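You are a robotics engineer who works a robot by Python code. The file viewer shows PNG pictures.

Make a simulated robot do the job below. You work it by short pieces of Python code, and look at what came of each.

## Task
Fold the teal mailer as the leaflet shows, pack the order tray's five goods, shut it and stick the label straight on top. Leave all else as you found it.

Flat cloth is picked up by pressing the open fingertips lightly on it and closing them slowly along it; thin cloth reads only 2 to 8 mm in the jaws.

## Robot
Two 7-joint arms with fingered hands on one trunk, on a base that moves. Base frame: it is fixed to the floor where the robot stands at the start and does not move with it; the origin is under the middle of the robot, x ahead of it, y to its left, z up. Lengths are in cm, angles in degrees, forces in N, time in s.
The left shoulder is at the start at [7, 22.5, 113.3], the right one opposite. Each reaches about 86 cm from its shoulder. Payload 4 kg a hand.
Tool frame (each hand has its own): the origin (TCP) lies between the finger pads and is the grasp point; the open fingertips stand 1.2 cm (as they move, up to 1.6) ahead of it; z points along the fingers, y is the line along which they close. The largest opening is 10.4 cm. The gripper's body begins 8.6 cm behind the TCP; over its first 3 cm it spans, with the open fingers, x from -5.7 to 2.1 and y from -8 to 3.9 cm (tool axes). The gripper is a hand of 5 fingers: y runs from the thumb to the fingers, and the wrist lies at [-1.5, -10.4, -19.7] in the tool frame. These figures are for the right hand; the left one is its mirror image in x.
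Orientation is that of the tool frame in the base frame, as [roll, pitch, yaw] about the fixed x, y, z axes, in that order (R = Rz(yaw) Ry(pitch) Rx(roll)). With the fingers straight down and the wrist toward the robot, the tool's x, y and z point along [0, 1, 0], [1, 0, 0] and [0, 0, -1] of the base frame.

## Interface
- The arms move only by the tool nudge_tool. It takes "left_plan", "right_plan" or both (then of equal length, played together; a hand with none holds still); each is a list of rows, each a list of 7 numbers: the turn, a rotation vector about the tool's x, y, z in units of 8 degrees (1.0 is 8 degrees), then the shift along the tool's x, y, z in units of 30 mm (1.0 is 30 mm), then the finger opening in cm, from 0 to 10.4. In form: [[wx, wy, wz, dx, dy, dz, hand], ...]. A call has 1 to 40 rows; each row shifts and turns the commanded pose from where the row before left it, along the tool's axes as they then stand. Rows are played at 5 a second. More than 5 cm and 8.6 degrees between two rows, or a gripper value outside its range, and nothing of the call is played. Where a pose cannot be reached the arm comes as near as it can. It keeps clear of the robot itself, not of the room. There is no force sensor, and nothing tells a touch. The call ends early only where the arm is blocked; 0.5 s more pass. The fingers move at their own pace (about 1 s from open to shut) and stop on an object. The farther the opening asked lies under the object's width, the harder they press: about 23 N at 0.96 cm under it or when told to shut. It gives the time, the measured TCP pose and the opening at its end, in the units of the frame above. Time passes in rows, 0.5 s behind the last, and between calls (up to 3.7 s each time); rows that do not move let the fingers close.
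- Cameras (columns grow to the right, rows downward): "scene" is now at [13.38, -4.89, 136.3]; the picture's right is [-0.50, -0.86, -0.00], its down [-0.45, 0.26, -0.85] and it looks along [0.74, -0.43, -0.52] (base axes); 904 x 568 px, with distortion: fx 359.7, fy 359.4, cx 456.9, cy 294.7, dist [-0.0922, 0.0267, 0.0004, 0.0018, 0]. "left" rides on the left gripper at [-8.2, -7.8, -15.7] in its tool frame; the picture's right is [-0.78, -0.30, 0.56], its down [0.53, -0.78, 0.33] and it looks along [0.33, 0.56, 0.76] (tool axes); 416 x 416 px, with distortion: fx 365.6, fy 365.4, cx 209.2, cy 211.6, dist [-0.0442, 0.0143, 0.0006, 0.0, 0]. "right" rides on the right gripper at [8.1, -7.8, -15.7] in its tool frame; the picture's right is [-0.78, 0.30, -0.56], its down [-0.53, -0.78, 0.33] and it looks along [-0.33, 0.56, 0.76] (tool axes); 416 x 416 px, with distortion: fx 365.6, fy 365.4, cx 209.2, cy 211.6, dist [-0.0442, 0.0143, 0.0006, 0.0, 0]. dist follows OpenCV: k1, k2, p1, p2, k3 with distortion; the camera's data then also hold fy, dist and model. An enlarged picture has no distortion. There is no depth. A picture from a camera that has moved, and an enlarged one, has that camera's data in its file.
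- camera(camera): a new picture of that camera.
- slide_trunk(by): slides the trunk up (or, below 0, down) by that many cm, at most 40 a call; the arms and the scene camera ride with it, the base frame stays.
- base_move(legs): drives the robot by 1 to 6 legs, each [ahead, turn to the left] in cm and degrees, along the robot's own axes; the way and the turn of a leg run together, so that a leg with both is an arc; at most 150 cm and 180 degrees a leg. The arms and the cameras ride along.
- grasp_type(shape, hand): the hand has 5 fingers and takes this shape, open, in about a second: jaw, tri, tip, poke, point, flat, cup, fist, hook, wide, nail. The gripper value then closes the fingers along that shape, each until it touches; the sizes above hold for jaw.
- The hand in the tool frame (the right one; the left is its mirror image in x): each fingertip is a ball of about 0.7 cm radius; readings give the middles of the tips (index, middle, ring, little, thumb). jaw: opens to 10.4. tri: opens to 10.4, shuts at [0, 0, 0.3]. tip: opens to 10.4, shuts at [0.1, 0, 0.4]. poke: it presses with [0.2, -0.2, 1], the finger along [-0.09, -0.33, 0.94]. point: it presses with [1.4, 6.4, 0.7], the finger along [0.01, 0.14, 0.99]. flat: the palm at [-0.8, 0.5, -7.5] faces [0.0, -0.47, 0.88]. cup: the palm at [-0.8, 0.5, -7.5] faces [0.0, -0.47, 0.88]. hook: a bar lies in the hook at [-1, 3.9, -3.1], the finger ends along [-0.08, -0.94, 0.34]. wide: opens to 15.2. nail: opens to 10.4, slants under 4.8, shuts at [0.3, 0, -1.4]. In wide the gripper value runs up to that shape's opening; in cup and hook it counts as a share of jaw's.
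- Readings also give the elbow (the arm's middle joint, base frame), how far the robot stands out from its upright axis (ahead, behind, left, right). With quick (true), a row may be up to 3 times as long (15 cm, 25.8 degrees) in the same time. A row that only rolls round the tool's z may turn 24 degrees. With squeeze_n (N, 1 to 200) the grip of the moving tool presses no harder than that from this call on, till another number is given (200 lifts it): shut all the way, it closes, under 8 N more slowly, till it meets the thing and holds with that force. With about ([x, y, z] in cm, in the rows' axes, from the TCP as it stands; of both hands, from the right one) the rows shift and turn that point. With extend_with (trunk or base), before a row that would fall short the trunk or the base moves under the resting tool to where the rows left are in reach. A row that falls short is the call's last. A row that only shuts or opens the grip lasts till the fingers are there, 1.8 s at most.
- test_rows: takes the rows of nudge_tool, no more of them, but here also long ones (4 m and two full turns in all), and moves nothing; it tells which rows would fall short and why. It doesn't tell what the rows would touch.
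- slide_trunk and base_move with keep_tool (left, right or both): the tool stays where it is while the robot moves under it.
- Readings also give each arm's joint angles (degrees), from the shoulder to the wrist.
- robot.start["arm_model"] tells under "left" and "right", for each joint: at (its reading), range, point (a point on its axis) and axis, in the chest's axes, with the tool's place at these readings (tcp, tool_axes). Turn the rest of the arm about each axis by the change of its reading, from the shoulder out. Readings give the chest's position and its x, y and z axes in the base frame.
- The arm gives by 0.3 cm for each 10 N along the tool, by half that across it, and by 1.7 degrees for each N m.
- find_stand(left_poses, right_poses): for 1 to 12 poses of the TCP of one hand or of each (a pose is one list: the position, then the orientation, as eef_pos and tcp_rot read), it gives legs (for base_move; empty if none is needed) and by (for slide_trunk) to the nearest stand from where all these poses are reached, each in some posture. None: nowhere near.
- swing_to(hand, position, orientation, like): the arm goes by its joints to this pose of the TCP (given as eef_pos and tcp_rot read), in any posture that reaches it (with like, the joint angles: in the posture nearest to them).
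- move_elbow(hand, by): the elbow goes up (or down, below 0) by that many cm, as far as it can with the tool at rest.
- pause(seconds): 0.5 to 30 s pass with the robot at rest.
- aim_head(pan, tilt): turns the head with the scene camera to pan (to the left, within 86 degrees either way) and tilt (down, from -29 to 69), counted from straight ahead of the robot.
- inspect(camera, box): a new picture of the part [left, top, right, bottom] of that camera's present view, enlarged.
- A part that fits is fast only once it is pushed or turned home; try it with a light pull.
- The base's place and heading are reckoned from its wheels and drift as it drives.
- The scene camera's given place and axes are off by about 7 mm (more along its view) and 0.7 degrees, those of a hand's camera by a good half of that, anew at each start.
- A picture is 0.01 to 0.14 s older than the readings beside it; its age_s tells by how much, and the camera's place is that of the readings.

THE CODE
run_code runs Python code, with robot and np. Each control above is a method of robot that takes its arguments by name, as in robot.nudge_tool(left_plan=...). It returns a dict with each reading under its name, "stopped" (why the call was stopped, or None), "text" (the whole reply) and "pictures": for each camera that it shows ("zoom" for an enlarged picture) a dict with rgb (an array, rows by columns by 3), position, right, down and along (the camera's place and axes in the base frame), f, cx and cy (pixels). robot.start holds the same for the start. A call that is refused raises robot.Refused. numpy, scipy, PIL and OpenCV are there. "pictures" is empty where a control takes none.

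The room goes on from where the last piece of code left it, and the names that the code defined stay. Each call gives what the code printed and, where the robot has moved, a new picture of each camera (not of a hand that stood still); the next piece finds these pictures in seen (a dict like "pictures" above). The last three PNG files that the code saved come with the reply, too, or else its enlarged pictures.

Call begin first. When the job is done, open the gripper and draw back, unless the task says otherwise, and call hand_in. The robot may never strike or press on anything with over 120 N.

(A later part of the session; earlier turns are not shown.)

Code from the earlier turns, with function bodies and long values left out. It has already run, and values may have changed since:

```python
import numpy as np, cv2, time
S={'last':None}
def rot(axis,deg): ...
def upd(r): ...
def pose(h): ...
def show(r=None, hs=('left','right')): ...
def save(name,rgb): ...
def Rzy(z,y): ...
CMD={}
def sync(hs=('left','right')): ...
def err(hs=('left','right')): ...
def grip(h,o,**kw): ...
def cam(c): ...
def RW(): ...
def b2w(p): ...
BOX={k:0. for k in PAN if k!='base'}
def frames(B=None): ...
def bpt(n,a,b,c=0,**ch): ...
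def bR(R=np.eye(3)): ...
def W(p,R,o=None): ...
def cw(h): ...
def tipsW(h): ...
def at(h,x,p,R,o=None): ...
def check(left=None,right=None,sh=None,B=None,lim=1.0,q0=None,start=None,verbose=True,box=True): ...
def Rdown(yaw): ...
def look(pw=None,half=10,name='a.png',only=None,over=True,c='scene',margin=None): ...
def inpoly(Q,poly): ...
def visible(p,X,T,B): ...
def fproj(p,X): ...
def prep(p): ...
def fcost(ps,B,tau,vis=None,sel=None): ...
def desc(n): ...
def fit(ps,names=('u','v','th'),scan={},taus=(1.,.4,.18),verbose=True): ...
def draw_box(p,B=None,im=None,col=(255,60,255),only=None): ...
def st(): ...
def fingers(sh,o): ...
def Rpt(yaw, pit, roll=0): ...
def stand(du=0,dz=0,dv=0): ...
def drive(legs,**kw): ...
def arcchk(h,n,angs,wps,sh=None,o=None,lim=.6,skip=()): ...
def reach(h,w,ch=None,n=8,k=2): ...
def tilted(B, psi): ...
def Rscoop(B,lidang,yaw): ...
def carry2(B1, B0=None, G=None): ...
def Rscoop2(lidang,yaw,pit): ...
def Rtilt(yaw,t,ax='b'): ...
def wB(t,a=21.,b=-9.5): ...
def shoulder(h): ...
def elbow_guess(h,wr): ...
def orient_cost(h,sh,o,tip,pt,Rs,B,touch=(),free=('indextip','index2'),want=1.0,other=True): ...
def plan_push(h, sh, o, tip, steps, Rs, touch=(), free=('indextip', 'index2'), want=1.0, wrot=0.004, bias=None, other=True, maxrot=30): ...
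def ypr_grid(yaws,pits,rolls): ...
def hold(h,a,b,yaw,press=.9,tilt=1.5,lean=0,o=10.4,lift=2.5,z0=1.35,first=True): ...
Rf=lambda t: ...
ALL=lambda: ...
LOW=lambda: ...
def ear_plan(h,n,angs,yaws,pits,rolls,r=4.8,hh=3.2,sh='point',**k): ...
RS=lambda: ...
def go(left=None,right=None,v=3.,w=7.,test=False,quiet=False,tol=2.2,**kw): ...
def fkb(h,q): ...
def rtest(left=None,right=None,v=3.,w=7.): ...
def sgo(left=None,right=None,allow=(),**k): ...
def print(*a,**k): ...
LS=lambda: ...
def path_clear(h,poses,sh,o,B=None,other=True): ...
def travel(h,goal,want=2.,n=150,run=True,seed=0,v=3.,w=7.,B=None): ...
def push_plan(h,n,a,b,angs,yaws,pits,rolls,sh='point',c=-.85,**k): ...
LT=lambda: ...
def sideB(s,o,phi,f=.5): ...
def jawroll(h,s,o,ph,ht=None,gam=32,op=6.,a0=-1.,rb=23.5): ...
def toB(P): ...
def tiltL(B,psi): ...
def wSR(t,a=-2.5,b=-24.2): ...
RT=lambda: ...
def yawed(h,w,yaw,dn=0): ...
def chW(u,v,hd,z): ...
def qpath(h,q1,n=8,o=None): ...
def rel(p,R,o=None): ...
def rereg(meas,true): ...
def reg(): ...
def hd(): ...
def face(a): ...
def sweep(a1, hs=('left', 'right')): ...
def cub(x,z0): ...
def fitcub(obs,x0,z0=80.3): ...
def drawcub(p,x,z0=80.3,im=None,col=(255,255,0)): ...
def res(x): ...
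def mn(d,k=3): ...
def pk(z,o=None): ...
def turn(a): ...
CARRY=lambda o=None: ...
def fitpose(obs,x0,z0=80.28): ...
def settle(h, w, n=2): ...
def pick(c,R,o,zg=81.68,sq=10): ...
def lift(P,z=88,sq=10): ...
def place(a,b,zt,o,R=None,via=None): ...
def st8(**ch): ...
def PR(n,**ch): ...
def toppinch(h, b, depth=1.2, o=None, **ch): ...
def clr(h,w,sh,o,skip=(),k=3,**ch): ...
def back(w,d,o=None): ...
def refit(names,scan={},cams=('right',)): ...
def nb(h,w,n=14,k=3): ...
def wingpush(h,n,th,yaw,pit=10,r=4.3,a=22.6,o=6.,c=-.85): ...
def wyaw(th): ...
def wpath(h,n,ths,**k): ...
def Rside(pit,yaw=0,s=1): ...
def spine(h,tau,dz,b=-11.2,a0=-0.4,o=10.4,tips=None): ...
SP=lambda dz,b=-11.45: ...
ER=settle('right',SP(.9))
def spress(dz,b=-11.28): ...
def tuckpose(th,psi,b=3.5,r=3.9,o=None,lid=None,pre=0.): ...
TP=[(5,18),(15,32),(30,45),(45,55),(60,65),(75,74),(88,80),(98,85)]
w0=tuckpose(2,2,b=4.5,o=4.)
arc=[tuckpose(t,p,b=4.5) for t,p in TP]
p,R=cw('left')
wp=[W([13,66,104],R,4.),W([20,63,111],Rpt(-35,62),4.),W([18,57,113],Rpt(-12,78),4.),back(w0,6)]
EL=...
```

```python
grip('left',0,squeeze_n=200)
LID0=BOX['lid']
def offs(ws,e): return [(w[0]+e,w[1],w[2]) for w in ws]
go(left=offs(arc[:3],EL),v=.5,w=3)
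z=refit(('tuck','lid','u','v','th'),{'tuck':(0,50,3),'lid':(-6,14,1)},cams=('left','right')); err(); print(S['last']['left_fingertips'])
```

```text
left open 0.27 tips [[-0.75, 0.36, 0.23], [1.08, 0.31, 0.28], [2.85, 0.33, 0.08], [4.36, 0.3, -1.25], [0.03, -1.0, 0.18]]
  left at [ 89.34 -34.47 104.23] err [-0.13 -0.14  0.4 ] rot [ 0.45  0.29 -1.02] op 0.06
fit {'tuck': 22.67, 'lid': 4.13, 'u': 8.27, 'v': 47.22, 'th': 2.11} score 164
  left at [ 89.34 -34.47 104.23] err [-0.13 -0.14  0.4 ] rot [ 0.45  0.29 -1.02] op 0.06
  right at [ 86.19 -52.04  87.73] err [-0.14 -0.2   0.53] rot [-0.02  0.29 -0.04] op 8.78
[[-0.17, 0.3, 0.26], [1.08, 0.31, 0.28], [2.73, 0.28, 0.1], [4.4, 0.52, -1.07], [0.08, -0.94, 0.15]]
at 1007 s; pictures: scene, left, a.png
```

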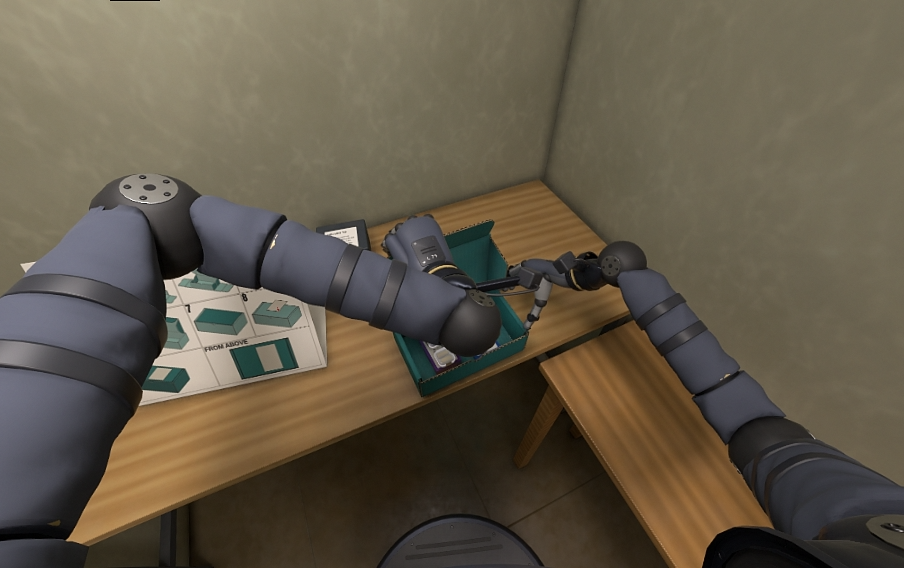

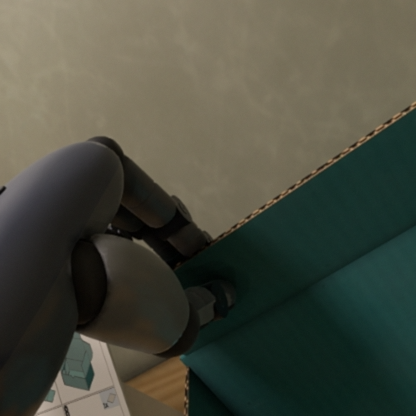

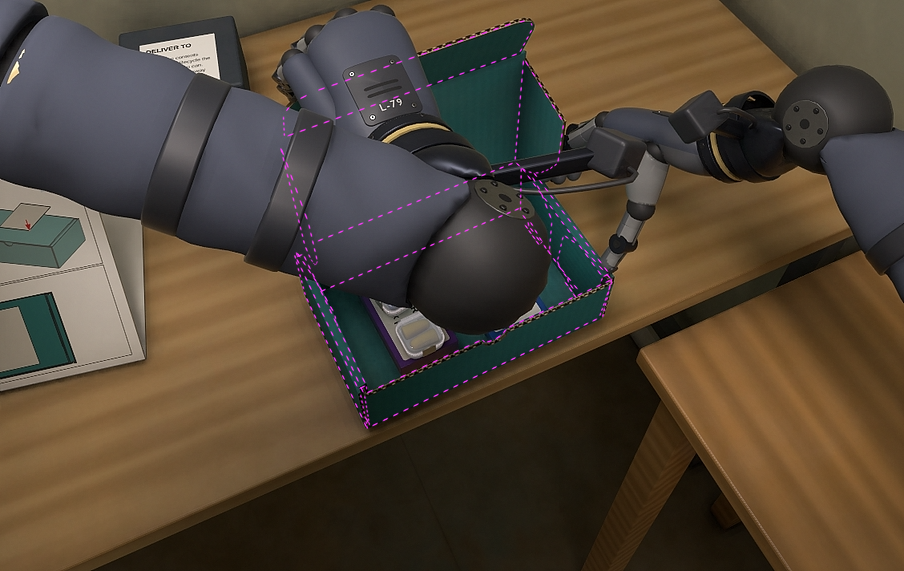

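```python
go(left=offs(arc[3:6],EL),v=.6,w=3)
z=refit(('tuck','lid','u','v','th'),{'tuck':(40,95,3),'lid':(-6,14,1)},cams=('left','right')); err(); print(S['last']['left_fingertips']); show()
```

```text
TEXT: left hand out of reach, approached as far as the arm can: row 9 (row 9: joint 6 at its end (1 is at the shoulder); short by 0.4 cm and 3.0 degrees)
STOPPED None
  left at [ 88.06 -34.88 103.18] err [ 0.57 -0.11  1.62] rot [-2.15 11.8  -0.57] op 0.0
t 1008.8 stopped: None base [34.16, -28.0, -7.9] chest [34.15, -28.2, 125.28]
  left [88.06, -34.88, 103.18] [120.9, -0.4, 101.9] open 0.0 jaw q [104.2, -20.5, -144.2, 102.2, 41.0, -115.3, 155.4] elb [72.16, -23.73, 131.02]
  right [86.18, -51.97, 87.7] [-178.5, -30.0, 99.4] open 8.81 jaw q [22.8, 34.0, -23.8, 92.4, 64.0, -61.9, 10.0] elb [48.17, -70.8, 100.33]
Traceback (most recent call last):
  File "code186", line 1, in <module>
    go(left=offs(arc[3:6],EL),v=.6,w=3)
    ~~^^^^^^^^^^^^^^^^^^^^^^^^^^^^^^^^^
  File "code72", line 14, in go
    print('STOPPED',r['stopped']); err(hs); sync(hs); show(); raise Stop()
                                                              ^^^^^^^^^^^^
Stop
at 1009 s; pictures: scene, left
```

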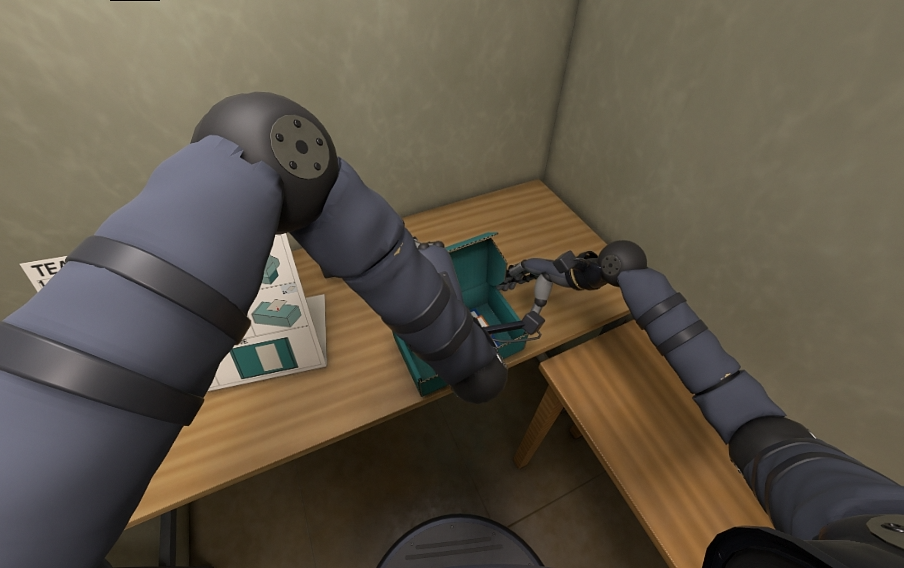

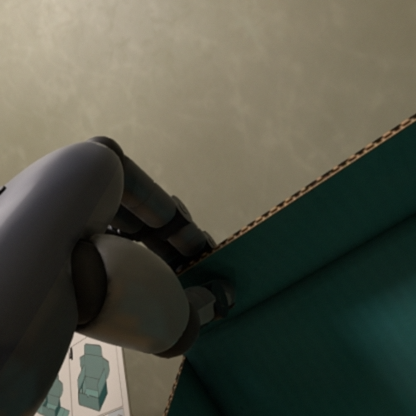

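```python
z=refit(('tuck','lid','u','v','th'),{'tuck':(35,75,3),'lid':(-6,14,1)},cams=('left','right'))
grip('left',5.)
z=refit(('tuck','lid','u','v','th'),{'tuck':(20,60,3),'lid':(-6,14,1)},cams=('left','right'))
p,R=cw('left'); wp=[W(p-R[:,2]*2.5+[0,0,2],rot(bR()[:,1],8)@R),W(p-R[:,2]*2+[0,3,8],rot([0,0,1],-25)@rot(bR()[:,1],12)@R)]
check(left=wp,lim=3); rtest(left=wp)
```

```text
fit {'tuck': 50.1, 'lid': 3.26, 'u': 8.3, 'v': 47.19, 'th': 2.03} score 178
left open 4.92 tips [[-0.64, 3.22, 0.44], [1.09, 3.13, 0.44], [2.75, 3.2, 0.04], [4.24, 3.52, -1.19], [-0.01, -3.35, 0.27]]
fit {'tuck': 26.25, 'lid': 3.86, 'u': 8.25, 'v': 47.22, 'th': 2.22} score 181
 chk left n 6 ikerr 0.0 margin 2 {'tuck': (1.0, 'index2', 0)}
at 1010 s; pictures: scene, left, a.png
```

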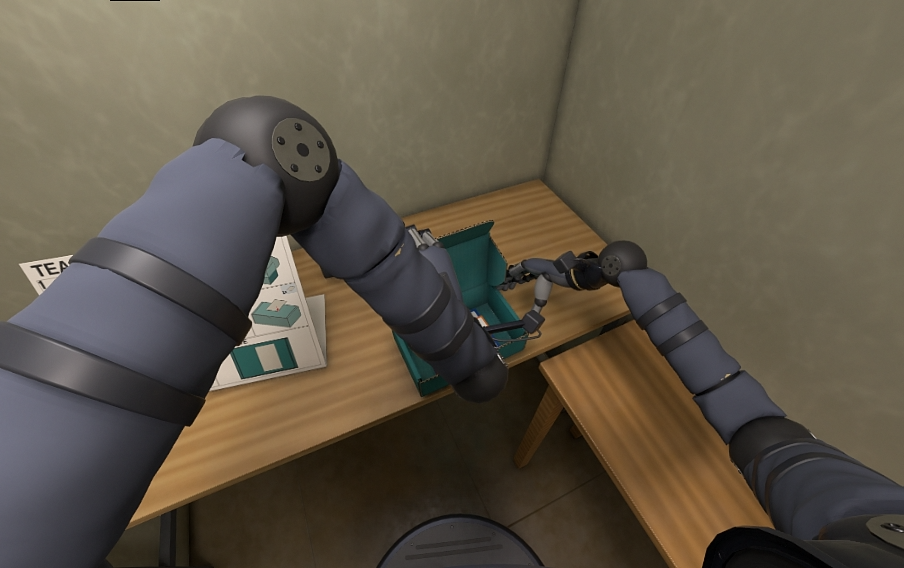

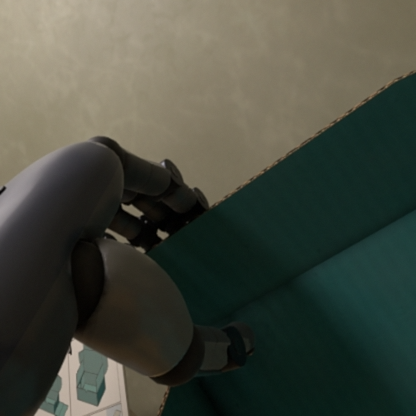

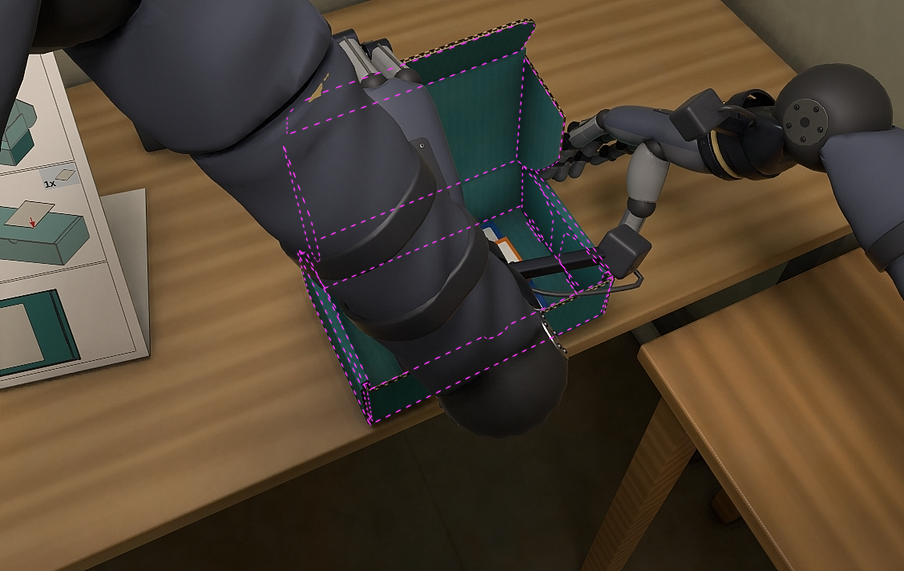

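```python
sgo(left=wp,v=2); sgo(left=[W([14,60,110],Rpt(-30,50),5.)]); show(hs=('left',))
upd(robot.move_elbow(hand='left',by=-30)); sync(); show(hs=('left',))
def tuckpose(th,psi,b=2.5,r=3.7,o=None,lid=None,gam=30):
    lid=BOX['lid'] if lid is None else lid
    P=bpt('tuck',27.11+r,b,tuck=th,lid=lid); Rl=PR('tuck',tuck=psi,lid=lid)
    zt=-Rl[:,0]*np.cos(np.radians(gam))-Rl[:,1]*np.sin(np.radians(gam))
    return at('left',(0,-.2,.35),P,Rzy(zt,-Rl[:,2]),o)
for gam in (25,40):
  for t,p in ((26,35),(60,62),(98,85)):
    w=tuckpose(t,p,gam=gam); print(gam,t,clr('left',w,'jaw',0.2,tuck=t,skip=('tuck',),k=2),nb('left',w,n=12,k=4))
```

```text
chk left n 6 ikerr 0.0 margin 2 {}
  left at [ 85.73 -32.13 111.91] err [-0.08  0.17 -0.3 ] rot [-0.2   0.05  0.55] op 4.93
 chk left n 4 ikerr 0.0 margin 5 {}
  left at [ 87.2  -26.19 109.75] err [-0.06  0.2  -0.25] rot [-0.32  0.    0.53] op 4.93
t 1013.7 stopped: None base [34.16, -28.0, -7.9] chest [34.23, -28.19, 125.15]
  left [87.2, -26.19, 109.75] [139.9, 0.3, 71.6] open 4.93 jaw q [114.8, 34.8, -133.2, 136.9, 2.0, -79.2, 122.9] elb [72.54, 7.08, 135.43]
t 1016.0 stopped: None base [34.16, -28.0, -7.9] chest [34.23, -28.19, 125.16]
  left [87.14, -26.15, 109.86] [140.0, 0.4, 71.4] open 4.93 jaw q [40.0, 38.7, -53.1, 137.1, -5.2, -77.2, 59.3] elb [64.94, 9.97, 105.44]
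25 26 [(2.4, 'lid', 'ringtip'), (4.7, 'wL', 'littletip')] [(94, [6, -17, -29, 117, -41, -58, 42]), (95, [4, -19, -28, 117, -41, -56, 39]), (104, [47, 19, -71, 117, -21, -90, 93]), (135, [110, 2, -136, 117, 23, -89, 161])]
25 60 [(2.2, 'lid', 'ringtip'), (4.4, 'wL', 'littletip')] [(93, [-3, -7, -36, 109, -86, -34, 81]), (94, [-10, -19, -27, 109, -96, -19, 81]), (94, [-10, -18, -27, 109, -95, -20, 81]), (114, [72, 14, -118, 109, -32, -109, 122])]
25 98 [(1.9, 'lid', 'ringtip'), (3.4, 'wL', 'little2')] [(92, [0, -1, -38, 91, -136, -45, 127]), (92, [4, 3, -44, 91, -128, -49, 122]), (93, [7, 6, -48, 91, -121, -53, 119]), (96, [23, 15, -71, 91, -99, -72, 111])]
40 26 [(1.8, 'lid', 'ringtip'), (4.2, 'wL', 'littletip')] [(94, [0, -19, -19, 119, -18, -43, 30]), (94, [1, -15, -22, 119, -20, -44, 36]), (96, [22, 16, -48, 119, -27, -62, 82]), (126, [93, 22, -124, 119, -7, -86, 152])]
40 60 [(1.6, 'lid', 'ringtip'), (3.9, 'wL', 'little2')] [(94, [-11, -19, -17, 110, 62, -2, -65]), (94, [-11, -18, -18, 110, 46, -1, -49]), (94, [-10, -16, -19, 110, -57, -2, 56]), (115, [73, 21, -121, 110, -43, -97, 135])]
40 98 [(1.2, 'lid', 'ringtip'), (2.7, 'wL', 'palm')] [(93, [-7, -10, -18, 94, 170, -32, -177]), (93, [8, 13, -47, 94, -127, -44, 137]), (94, [-9, -19, -10, 94, 148, -36, -161]), (96, [22, 22, -68, 94, -106, -59, 128])]
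at 1016 s; pictures: scene, left
```

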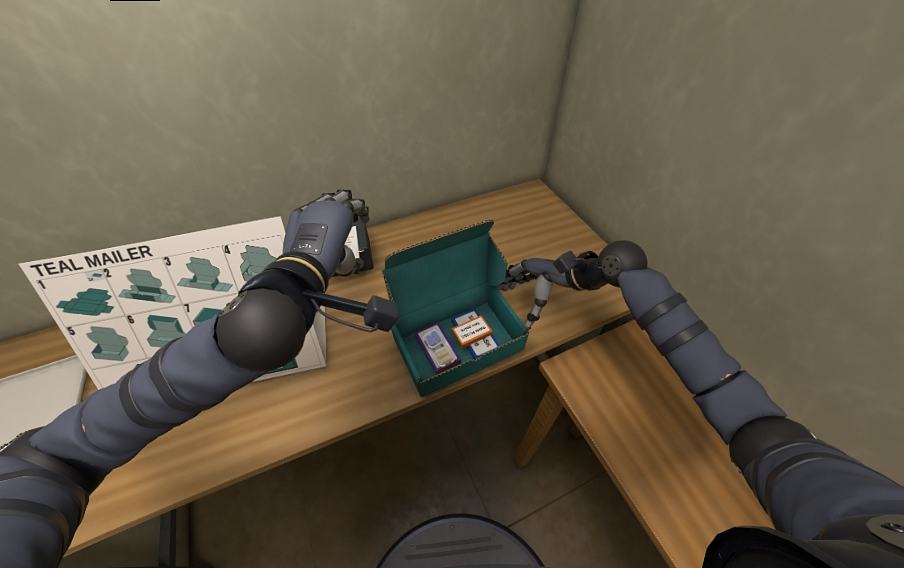

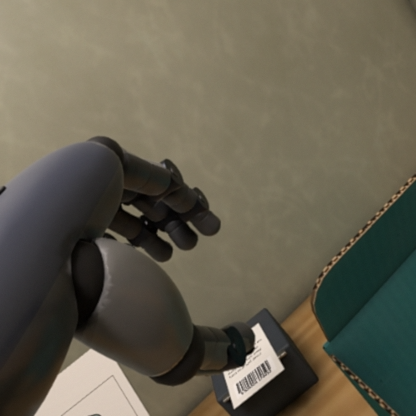

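```python
z=refit(('tuck','lid','u','v','th','wL','wR','B'),{'tuck':(15,40,2)},cams=('left','right'))
t0=BOX['tuck']; w0=tuckpose(t0,t0+6,r=4.1,o=4.,gam=25)
sgo(left=[W(b2w(back(w0,5)[0])+[0,1,2],RW().T@w0[1],4.),back(w0,4.5)],v=2.5)
e=b2w(np.array(S['last']['left_elbow'])); print(e)
upd(robot.move_elbow(hand='left',by=float(96.5-e[2]))); sync(hs=('left',)); show(hs=('left',))
sgo(left=back(w0,1.),v=1.5,quiet=True); EL=settle('left',w0); print(EL)
TP=[(35,44),(48,55),(60,64),(75,74),(88,81),(97,86)]
arc=[tuckpose(t,p,r=4.1,gam=25) for t,p in TP]
print({k:v for k,v in check(left=arc,lim=4,verbose=False,box=False)['left'].items() if v[0]<8}); rtest(left=arc); show(); print(CMD['right'][0],pose('right')[0])
```

```text
fit {'tuck': 26.94, 'lid': 3.42, 'u': 8.24, 'v': 47.3, 'th': 1.87, 'wL': 89.94, 'wR': 86.34, 'B': 85.38} score 241
 chk left n 6 ikerr 0.0 margin 9 {}
  left at [ 87.02 -34.62 107.65] err [ 0.2   0.04 -0.02] rot [ 0.06 -0.18  0.41] op 4.07
[-3.11 87.24 99.73]
t 1018.5 stopped: None base [34.17, -28.0, -7.9] chest [34.22, -28.19, 125.11]
  left [86.95, -34.55, 107.57] [145.5, 21.0, 89.3] open 4.07 jaw q [27.3, 6.8, -48.1, 125.0, -28.6, -87.8, 64.5] elb [60.79, -6.66, 96.36]
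 chk left n 2 ikerr 0.0 margin 22 {}
[ 0.09  0.15 -0.11]
{}
t 1021.4 stopped: None base [34.16, -28.0, -7.9] chest [34.23, -28.2, 125.17]
  left [89.54, -36.07, 104.21] [145.5, 21.0, 89.4] open 4.07 jaw q [28.7, 8.9, -50.9, 117.0, -28.5, -81.8, 71.8] elb [61.75, -5.26, 96.87]
  right [86.25, -51.97, 87.66] [-178.6, -30.0, 99.4] open 8.8 jaw q [22.6, 34.1, -23.8, 92.6, 63.9, -61.7, 10.1] elb [47.94, -70.78, 100.27]
[ 86.22 -51.97  87.65] [ 86.25 -51.97  87.66]
at 1021 s; pictures: scene, left, a.png
```

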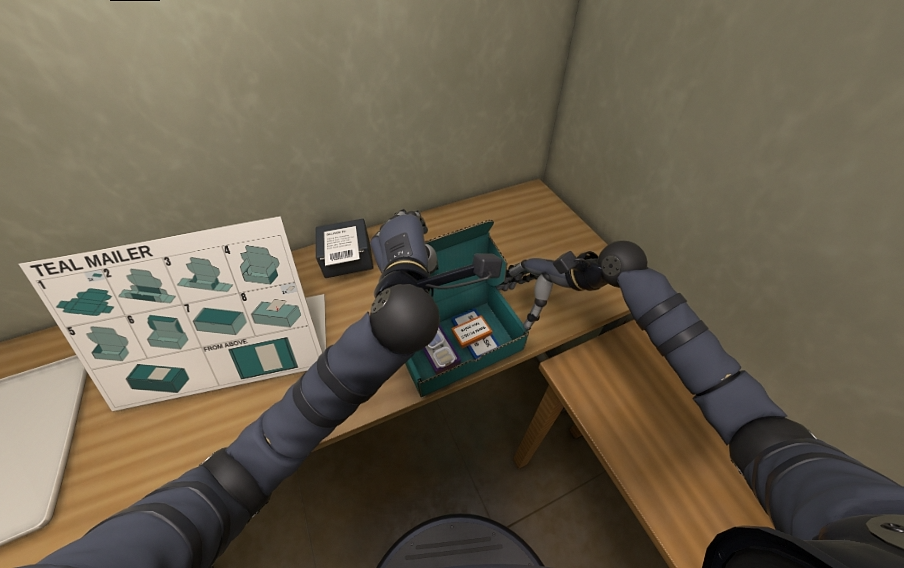

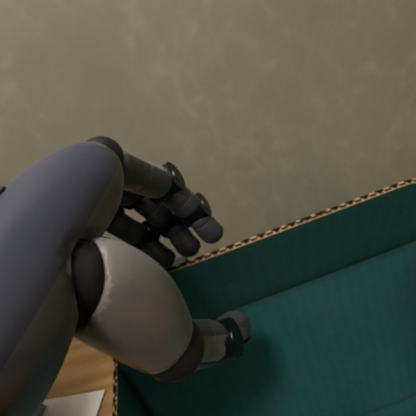

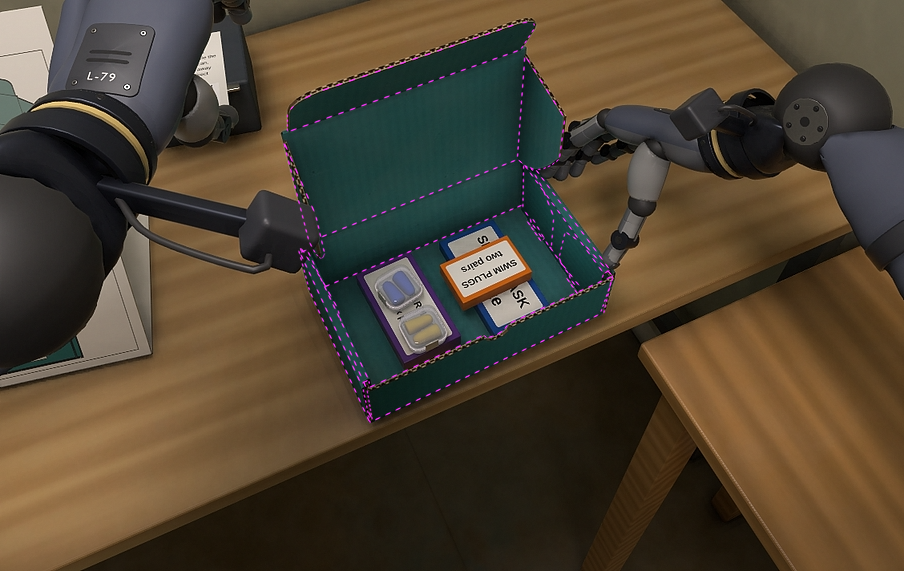

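```python
CMD['right']=(CMD['right'][0]-np.array([-0.14,-0.2,0.53]),CMD['right'][1])
grip('left',0,squeeze_n=200)
go(left=offs(arc[:4],EL),v=.6,w=3)
z=refit(('tuck','lid','u','v','th'),{'tuck':(40,95,3),'lid':(-6,14,1)},cams=('left','right')); err(); print(S['last']['left_fingertips']); show()
```

```text
left open 0.2 tips [[-0.59, 0.44, 0.34], [1.0, 0.44, 0.42], [2.8, 0.36, 0.04], [4.25, 0.36, -1.16], [-0.06, -0.8, 0.26]]
  left at [ 86.91 -36.4  102.26] err [-0.26  0.01  0.72] rot [ 0.23 -0.83 -0.03] op 0.08
fit {'tuck': 90.65, 'lid': 6.58, 'u': 8.18, 'v': 47.31, 'th': 2.49} score 168
  left at [ 86.91 -36.4  102.26] err [-0.26  0.01  0.72] rot [ 0.23 -0.83 -0.03] op 0.08
  right at [ 86.2  -51.85  87.64] err [-0.16 -0.08  0.52] rot [-0.13  0.15  0.2 ] op 8.79
[[-0.92, 0.56, 0.26], [0.88, 0.5, 0.45], [2.74, 0.37, 0.05], [4.1, 0.47, -1.32], [-0.25, -0.75, 0.15]]
t 1026.9 stopped: None base [34.16, -28.0, -7.9] chest [34.16, -28.06, 125.11]
  left [86.91, -36.4, 102.26] [104.9, 6.8, 78.8] open 0.08 jaw q [23.9, 16.6, -69.9, 102.8, -83.1, -69.6, 99.9] elb [58.81, -0.94, 96.15]
  right [86.2, -51.85, 87.64] [-178.3, -29.9, 99.4] open 8.79 jaw q [22.8, 34.1, -23.9, 92.5, 63.9, -61.9, 10.2] elb [48.2, -70.53, 100.32]
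at 1027 s; pictures: scene, left, a.png
```

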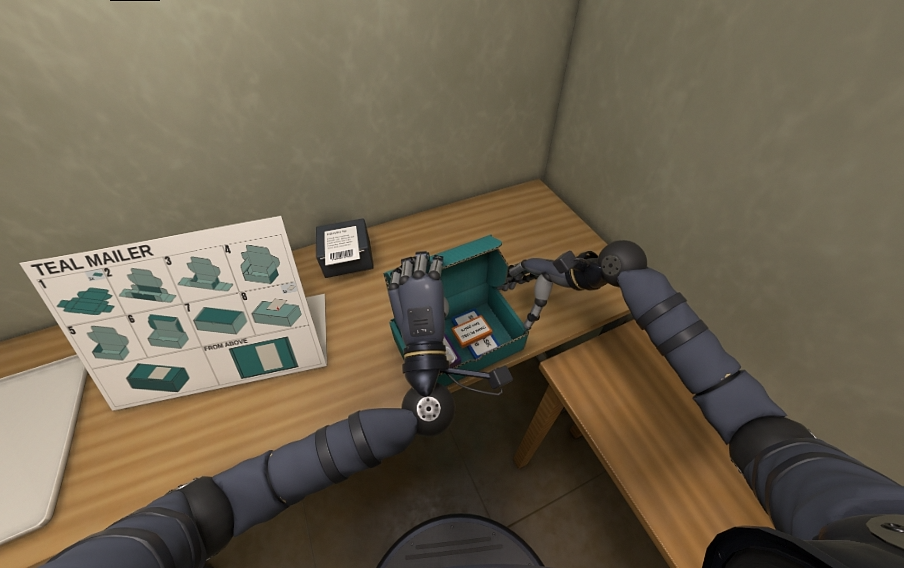

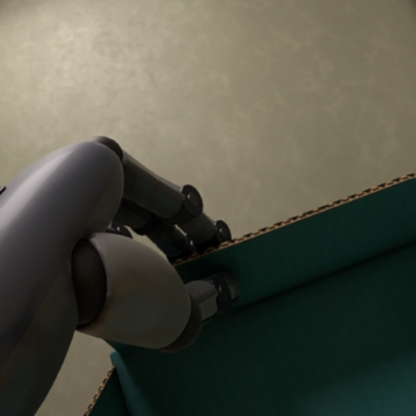

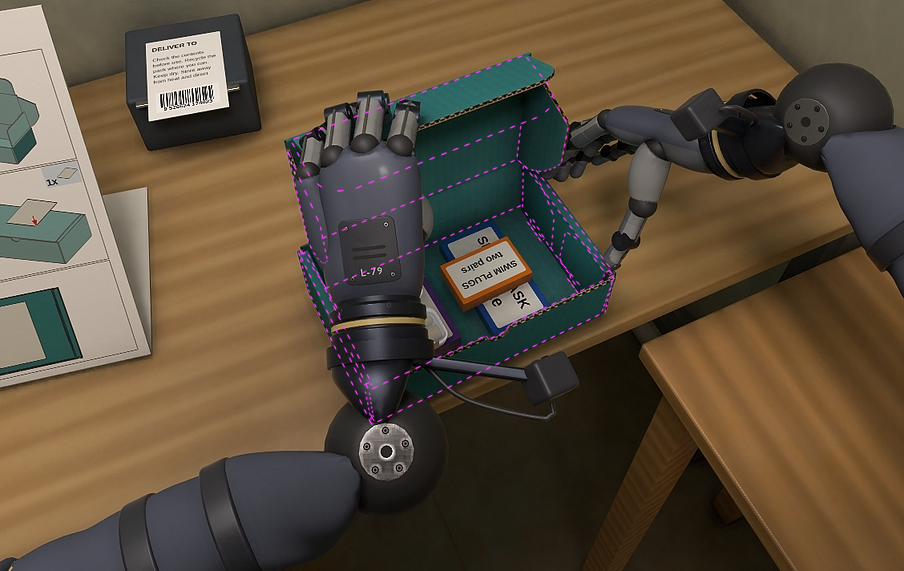

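```python
BOX.update(tuck=62,lid=5)
z=look(pw=ALL(),name='a.png',over=False,margin=14); pl=cam('left'); fit([z,pl],('tuck','lid'),scan={'tuck':(50,74,2),'lid':(-2,10,1)},taus=(.4,.18))
save('a.png',np.array(draw_box(z))); save('b.png',np.array(draw_box(pl)))
T=tipsW('left'); Rt,tt=frames(BOX)['tuck']; print([(Rt.T@(t-tt)).round(2) for t in T])
```

```text
fit {'tuck': 62.37, 'lid': 6.43} score 129
[array([31.26,  1.83, -0.85]), array([30.31,  3.38, -0.95]), array([29.85,  5.23, -0.9 ]), array([30.51,  7.04, -0.9 ]), array([30.85,  2.49,  0.41])]
at 1027 s; pictures: a.png, b.png
```

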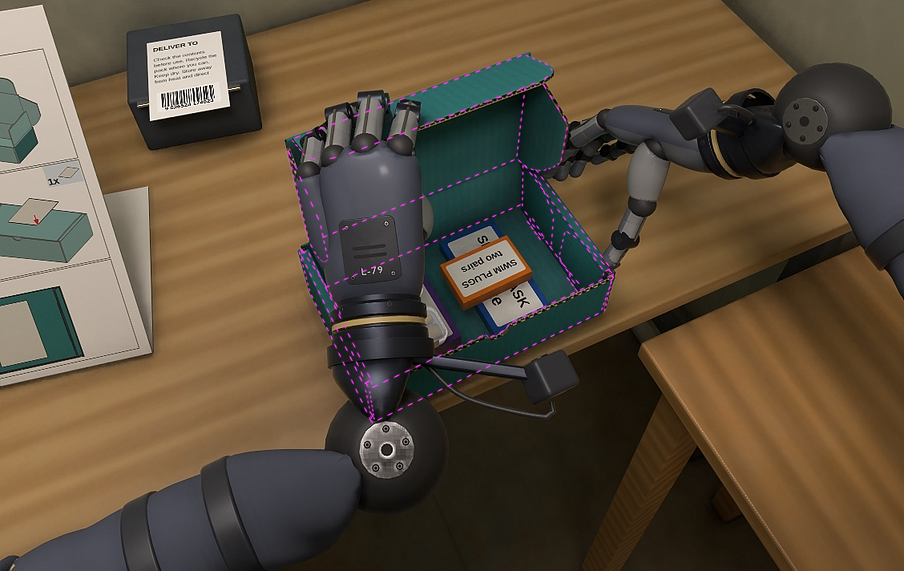

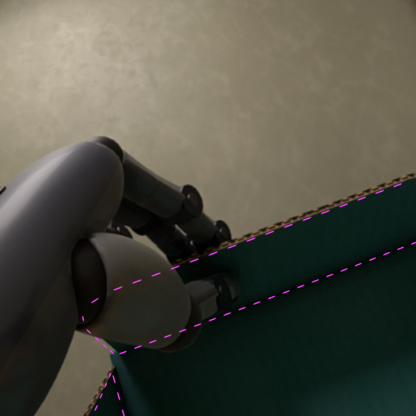

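```python
def fit2(names,scan,cams=('left',),taus=(.4,.18)):
    z=look(pw=ALL(),name='a.png',over=False,margin=14); fit([z]+[cam(c) for c in cams],names,scan=scan,taus=taus); save('a.png',np.array(draw_box(z))); return z
BOX.update(u=8.2,v=47.3,th=2.2)
arc2=[tuckpose(t,p,r=4.1,gam=25,lid=3.4) for t,p in ((84,78),(93,83))]
sgo(left=offs(arc2,EL),v=.6,w=3,verbose=False)
z=fit2(('tuck','lid','th'),{'tuck':(70,92,2),'lid':(-2,10,1)}); err()
```

```text
left at [ 86.67 -36.52 100.82] err [-0.25 -0.07  0.54] rot [ 0.38 -0.44  0.02] op 0.13
fit {'tuck': 87.59, 'lid': 5.79, 'th': 2.2} score 144
  left at [ 86.67 -36.52 100.82] err [-0.25 -0.07  0.54] rot [ 0.38 -0.44  0.02] op 0.13
  right at [ 86.2  -51.86  87.63] err [-0.16 -0.09  0.51] rot [-0.13  0.15  0.2 ] op 8.79
at 1029 s; pictures: scene, left, a.png
```

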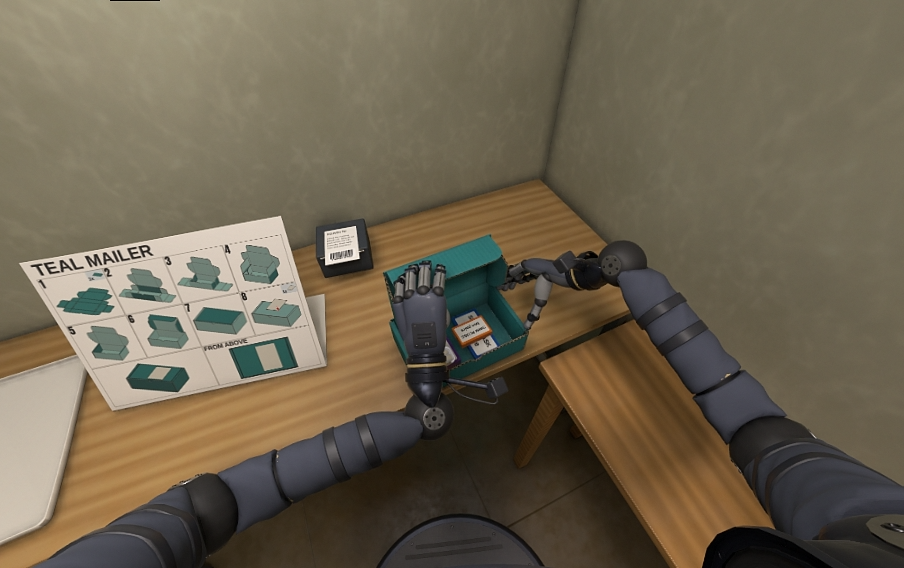

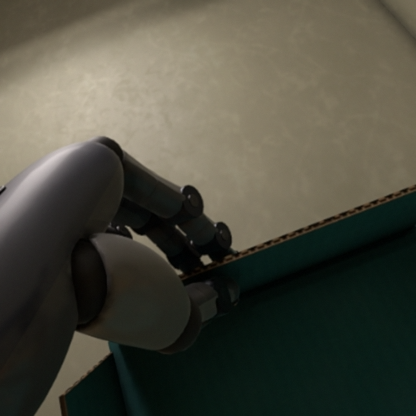

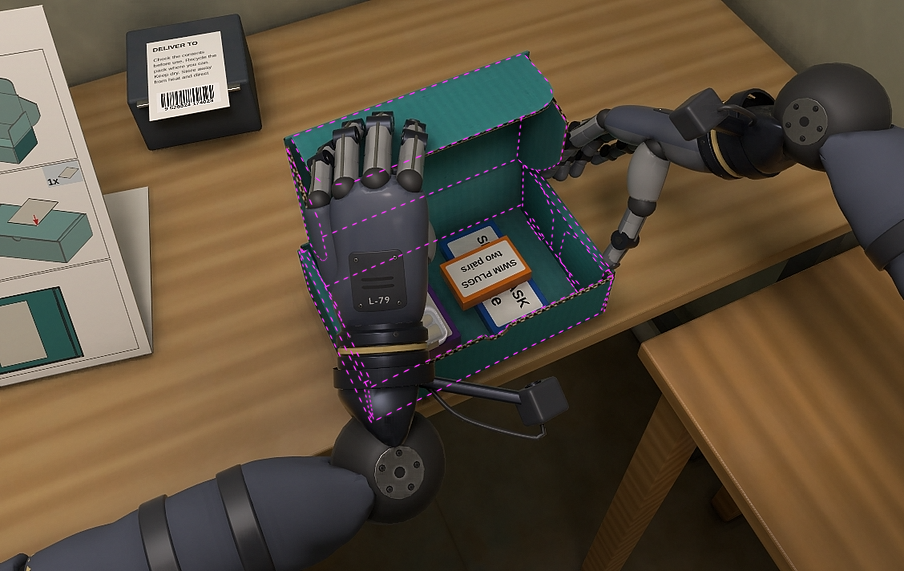

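```python
arc3=[tuckpose(t,p,r=4.1,gam=25,lid=3.4) for t,p in ((99,86),(104,88))]
sgo(left=offs(arc3,EL),v=.6,w=3,verbose=False)
z=fit2(('tuck','lid','th'),{'tuck':(88,110,2),'lid':(-2,10,1)}); save('b.png',z['rgb'])
arc4=[tuckpose(t,p,r=4.1,gam=25,lid=3.4) for t,p in ((92,82),(80,74),(68,66))]
go(left=offs(arc4,EL),v=.8,w=4); grip('left',4.5)
p,R=cw('left'); sgo(left=[W(p-R[:,2]*5,R)],v=1.5)
z=fit2(('tuck','lid','th','u','v'),{'tuck':(50,80,2),'lid':(-2,10,1)})
```

```text
left at [ 86.81 -36.58 100.13] err [-0.19 -0.15  0.62] rot [ 0.52 -0.74 -0.1 ] op 0.07
fit {'tuck': 98.09, 'lid': 5.1, 'th': 2.22} score 146
  left at [ 87.28 -36.42 102.  ] err [-0.03 -0.07 -0.03] rot [ 0.23 -0.26 -0.28] op 0.01
left open 4.39 tips [[-0.56, 2.92, 0.38], [1.14, 2.96, 0.42], [2.67, 3.0, 0.06], [4.14, 3.21, -1.24], [-0.06, -3.03, 0.34]]
 chk left n 3 ikerr 0.0 margin 28 {'tuck': (-0.4, 'thumbtip', 0)}
  left at [ 82.89 -35.38 104.  ] err [ 0.05 -0.14  0.04] rot [ 0.14 -0.24  0.12] op 4.43
fit {'tuck': 62.42, 'lid': 2.47, 'th': 2.64, 'u': 8.08, 'v': 47.28} score 114
at 1035 s; pictures: scene, left, b.png, a.png
```

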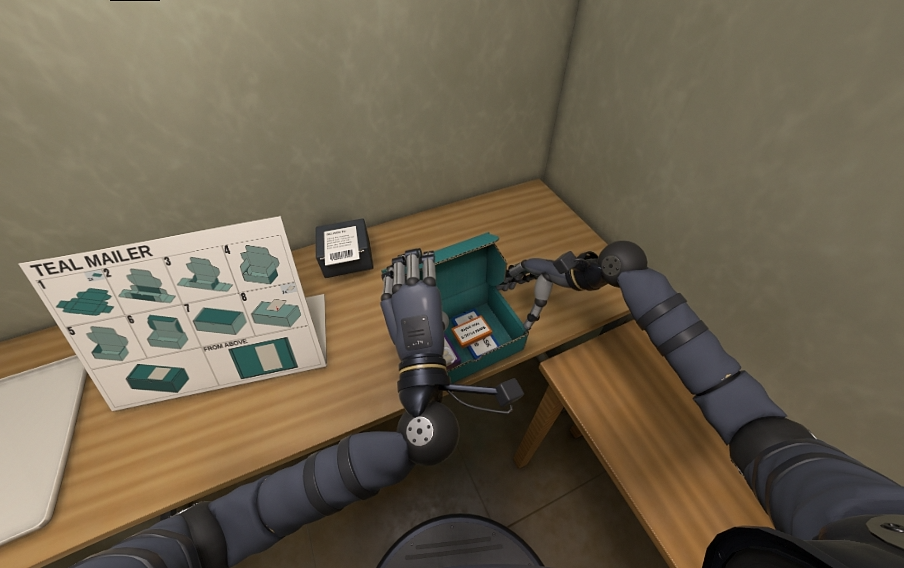

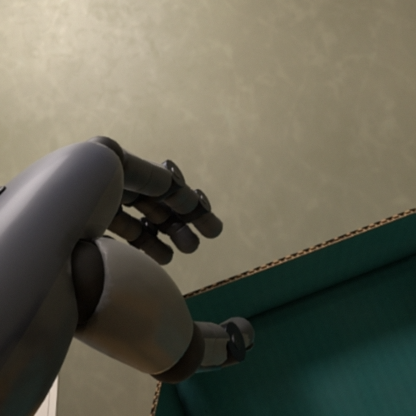

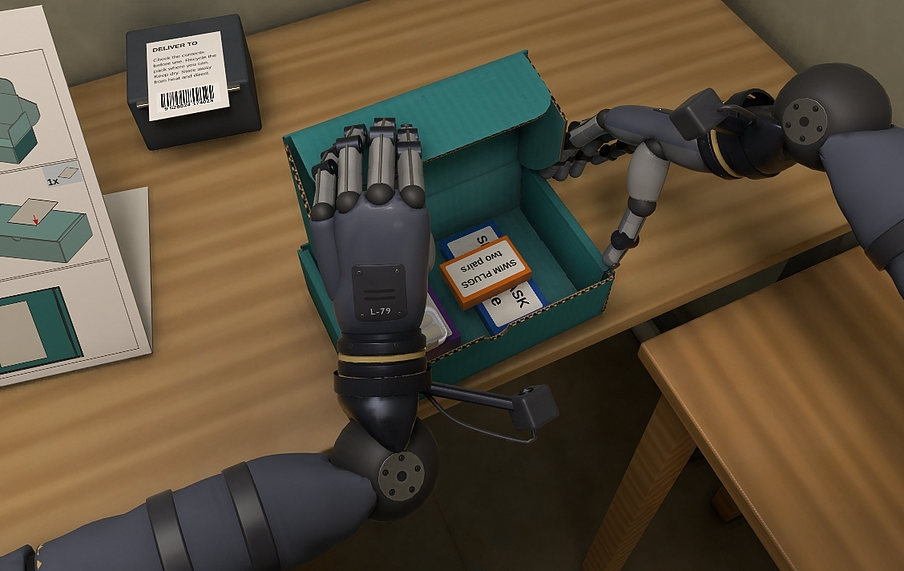

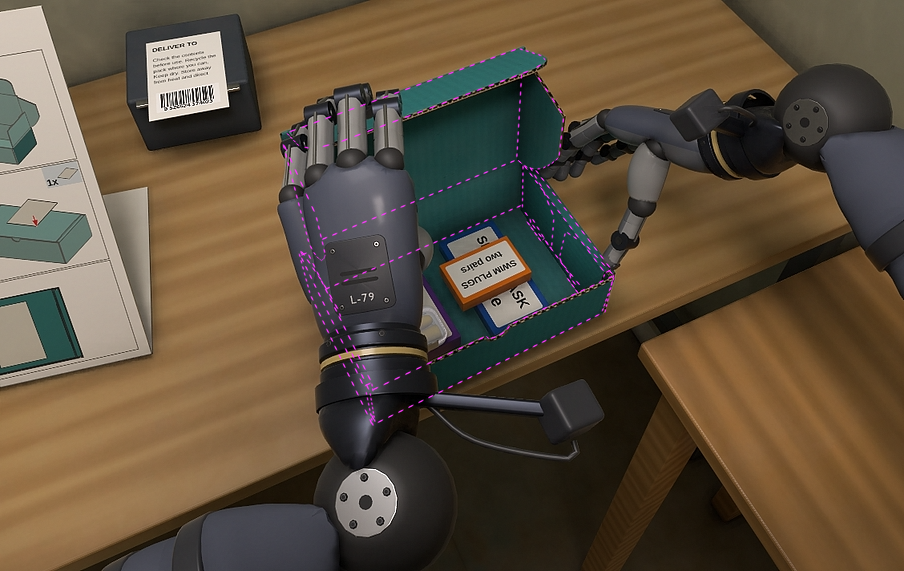

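```python
sgo(left=[W([12,60,111],Rpt(-25,50),8.5)],v=2.5)
z=refit(('tuck','lid','u','v','th','wL','wR','B','F'),cams=('left','right'))
T=tipsW('right'); print(toB(T[0]).round(2),toB(T[4]).round(2))
save('b.png',np.array(draw_box(cam('right'))))
def Rcl(pit,gam):
    return bR(rot([1,0,0],-gam)@rot([0,1,0],-(90-pit))@Rdown(0))
print(Rcl(80,12).round(2))
```

```text
chk left n 6 ikerr 0.0 margin 5 {}
  left at [ 85.37 -26.84 111.15] err [ 0.07 -0.07  0.15] rot [-0.12 -0.07  0.03] op 8.78
fit {'tuck': 63.07, 'lid': 3.16, 'u': 8.16, 'v': 47.25, 'th': 2.32, 'wL': 90.49, 'wR': 86.12, 'B': 84.67, 'F': 88.06} score 214
[  4.67 -11.63   7.41] [ -6.02 -11.49   7.66]
[[-0.04  0.98  0.18]
 [ 0.98  0.08 -0.2 ]
 [-0.21  0.17 -0.96]]
at 1036 s; pictures: scene, left, a.png, b.png
```

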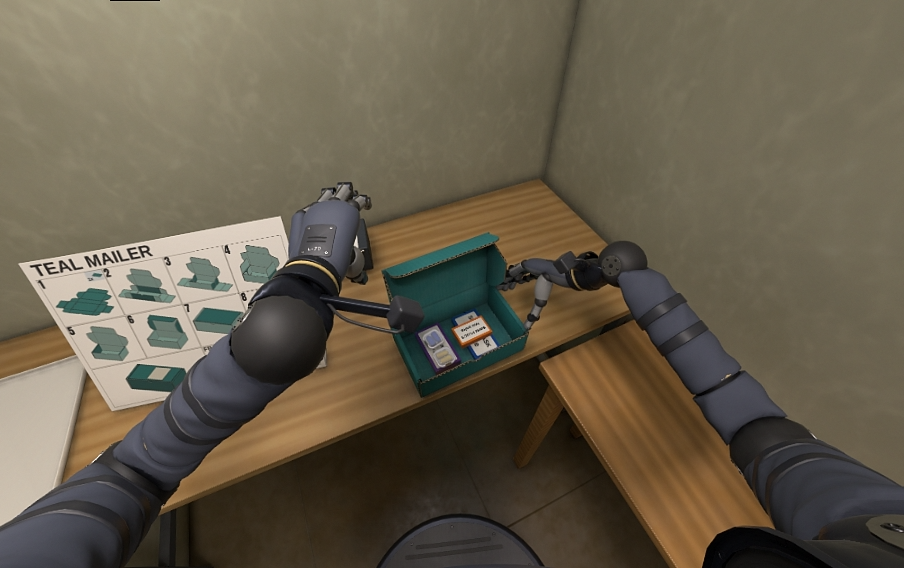

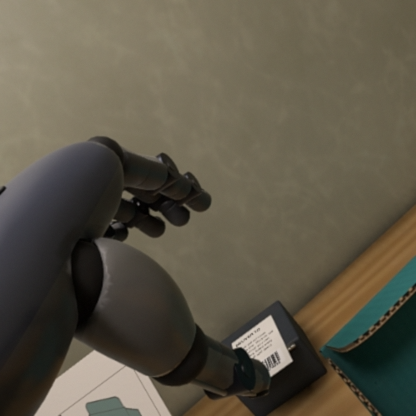

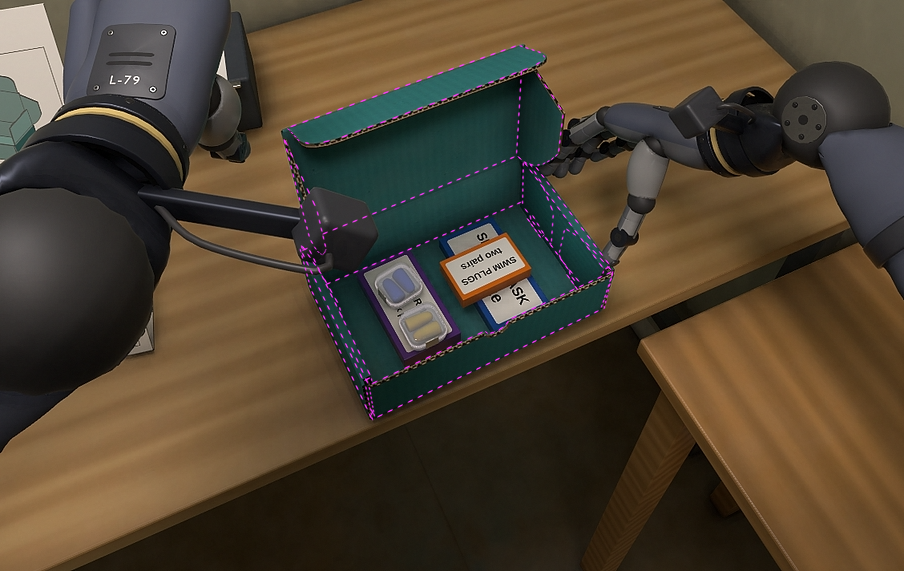

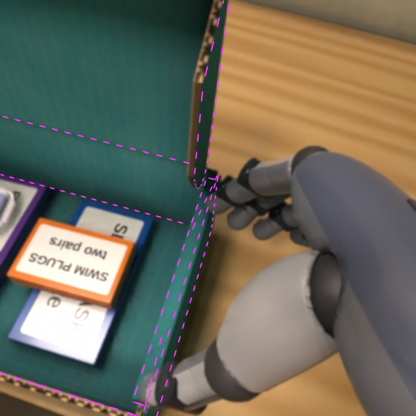

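```python
w=SP(1.0,-11.6); go(right=(w[0]+ER,w[1],None),v=.6); upd(robot.pause(seconds=.5))
z=refit(('u','v','th','wR','oR','B'),cams=('right',))
TIPS_R=np.array(S['last']['right_fingertips']); print(TIPS_R[[0,4]])
SP=lambda dz,b=-11.45: spine('right',30,dz,b=b,a0=-.7,o=None,tips=TIPS_R)
ER=settle('right',SP(.6,-11.15)); print(ER)
for dz,b in ((.1,-11.12),(-.3,-11.02),(-.6,-10.95),(-.9,-10.9)): spress(dz,b)
z=refit(('u','v','th','wR','oR','B'),cams=('right',)); save('b.png',np.array(draw_box(cam('right'))))
```

```text
right at [ 86.35 -52.08  88.9 ] err [ 0.   -0.02 -0.05] rot [-0.19  0.09  0.07] op 9.04
fit {'u': 8.21, 'v': 47.33, 'th': 2.48, 'wR': 86.11, 'oR': 90.64, 'B': 85.53} score 207
[[ 0.64  5.27  0.48]
 [-0.05 -5.32  0.29]]
[ 0.18  0.19 -0.02]
0.1 [  4.71 -10.96   7.96] [ -5.9  -11.     7.97] [0.07 0.16 0.07]
-0.3 [  4.51 -10.88   7.95] [ -5.98 -10.67   7.84] [-0.02  0.14  0.35]
-0.6 [  4.53 -10.92   7.88] [ -5.93 -10.79   7.88] [-0.    0.09  0.63]
-0.9 [  4.7  -10.95   7.8 ] [ -6.11 -10.78   7.69] [0.01 0.   0.81]
fit {'u': 8.18, 'v': 47.47, 'th': 2.54, 'wR': 85.62, 'oR': 91.2, 'B': 85.24} score 175
at 1042 s; pictures: scene, right, a.png, b.png
```

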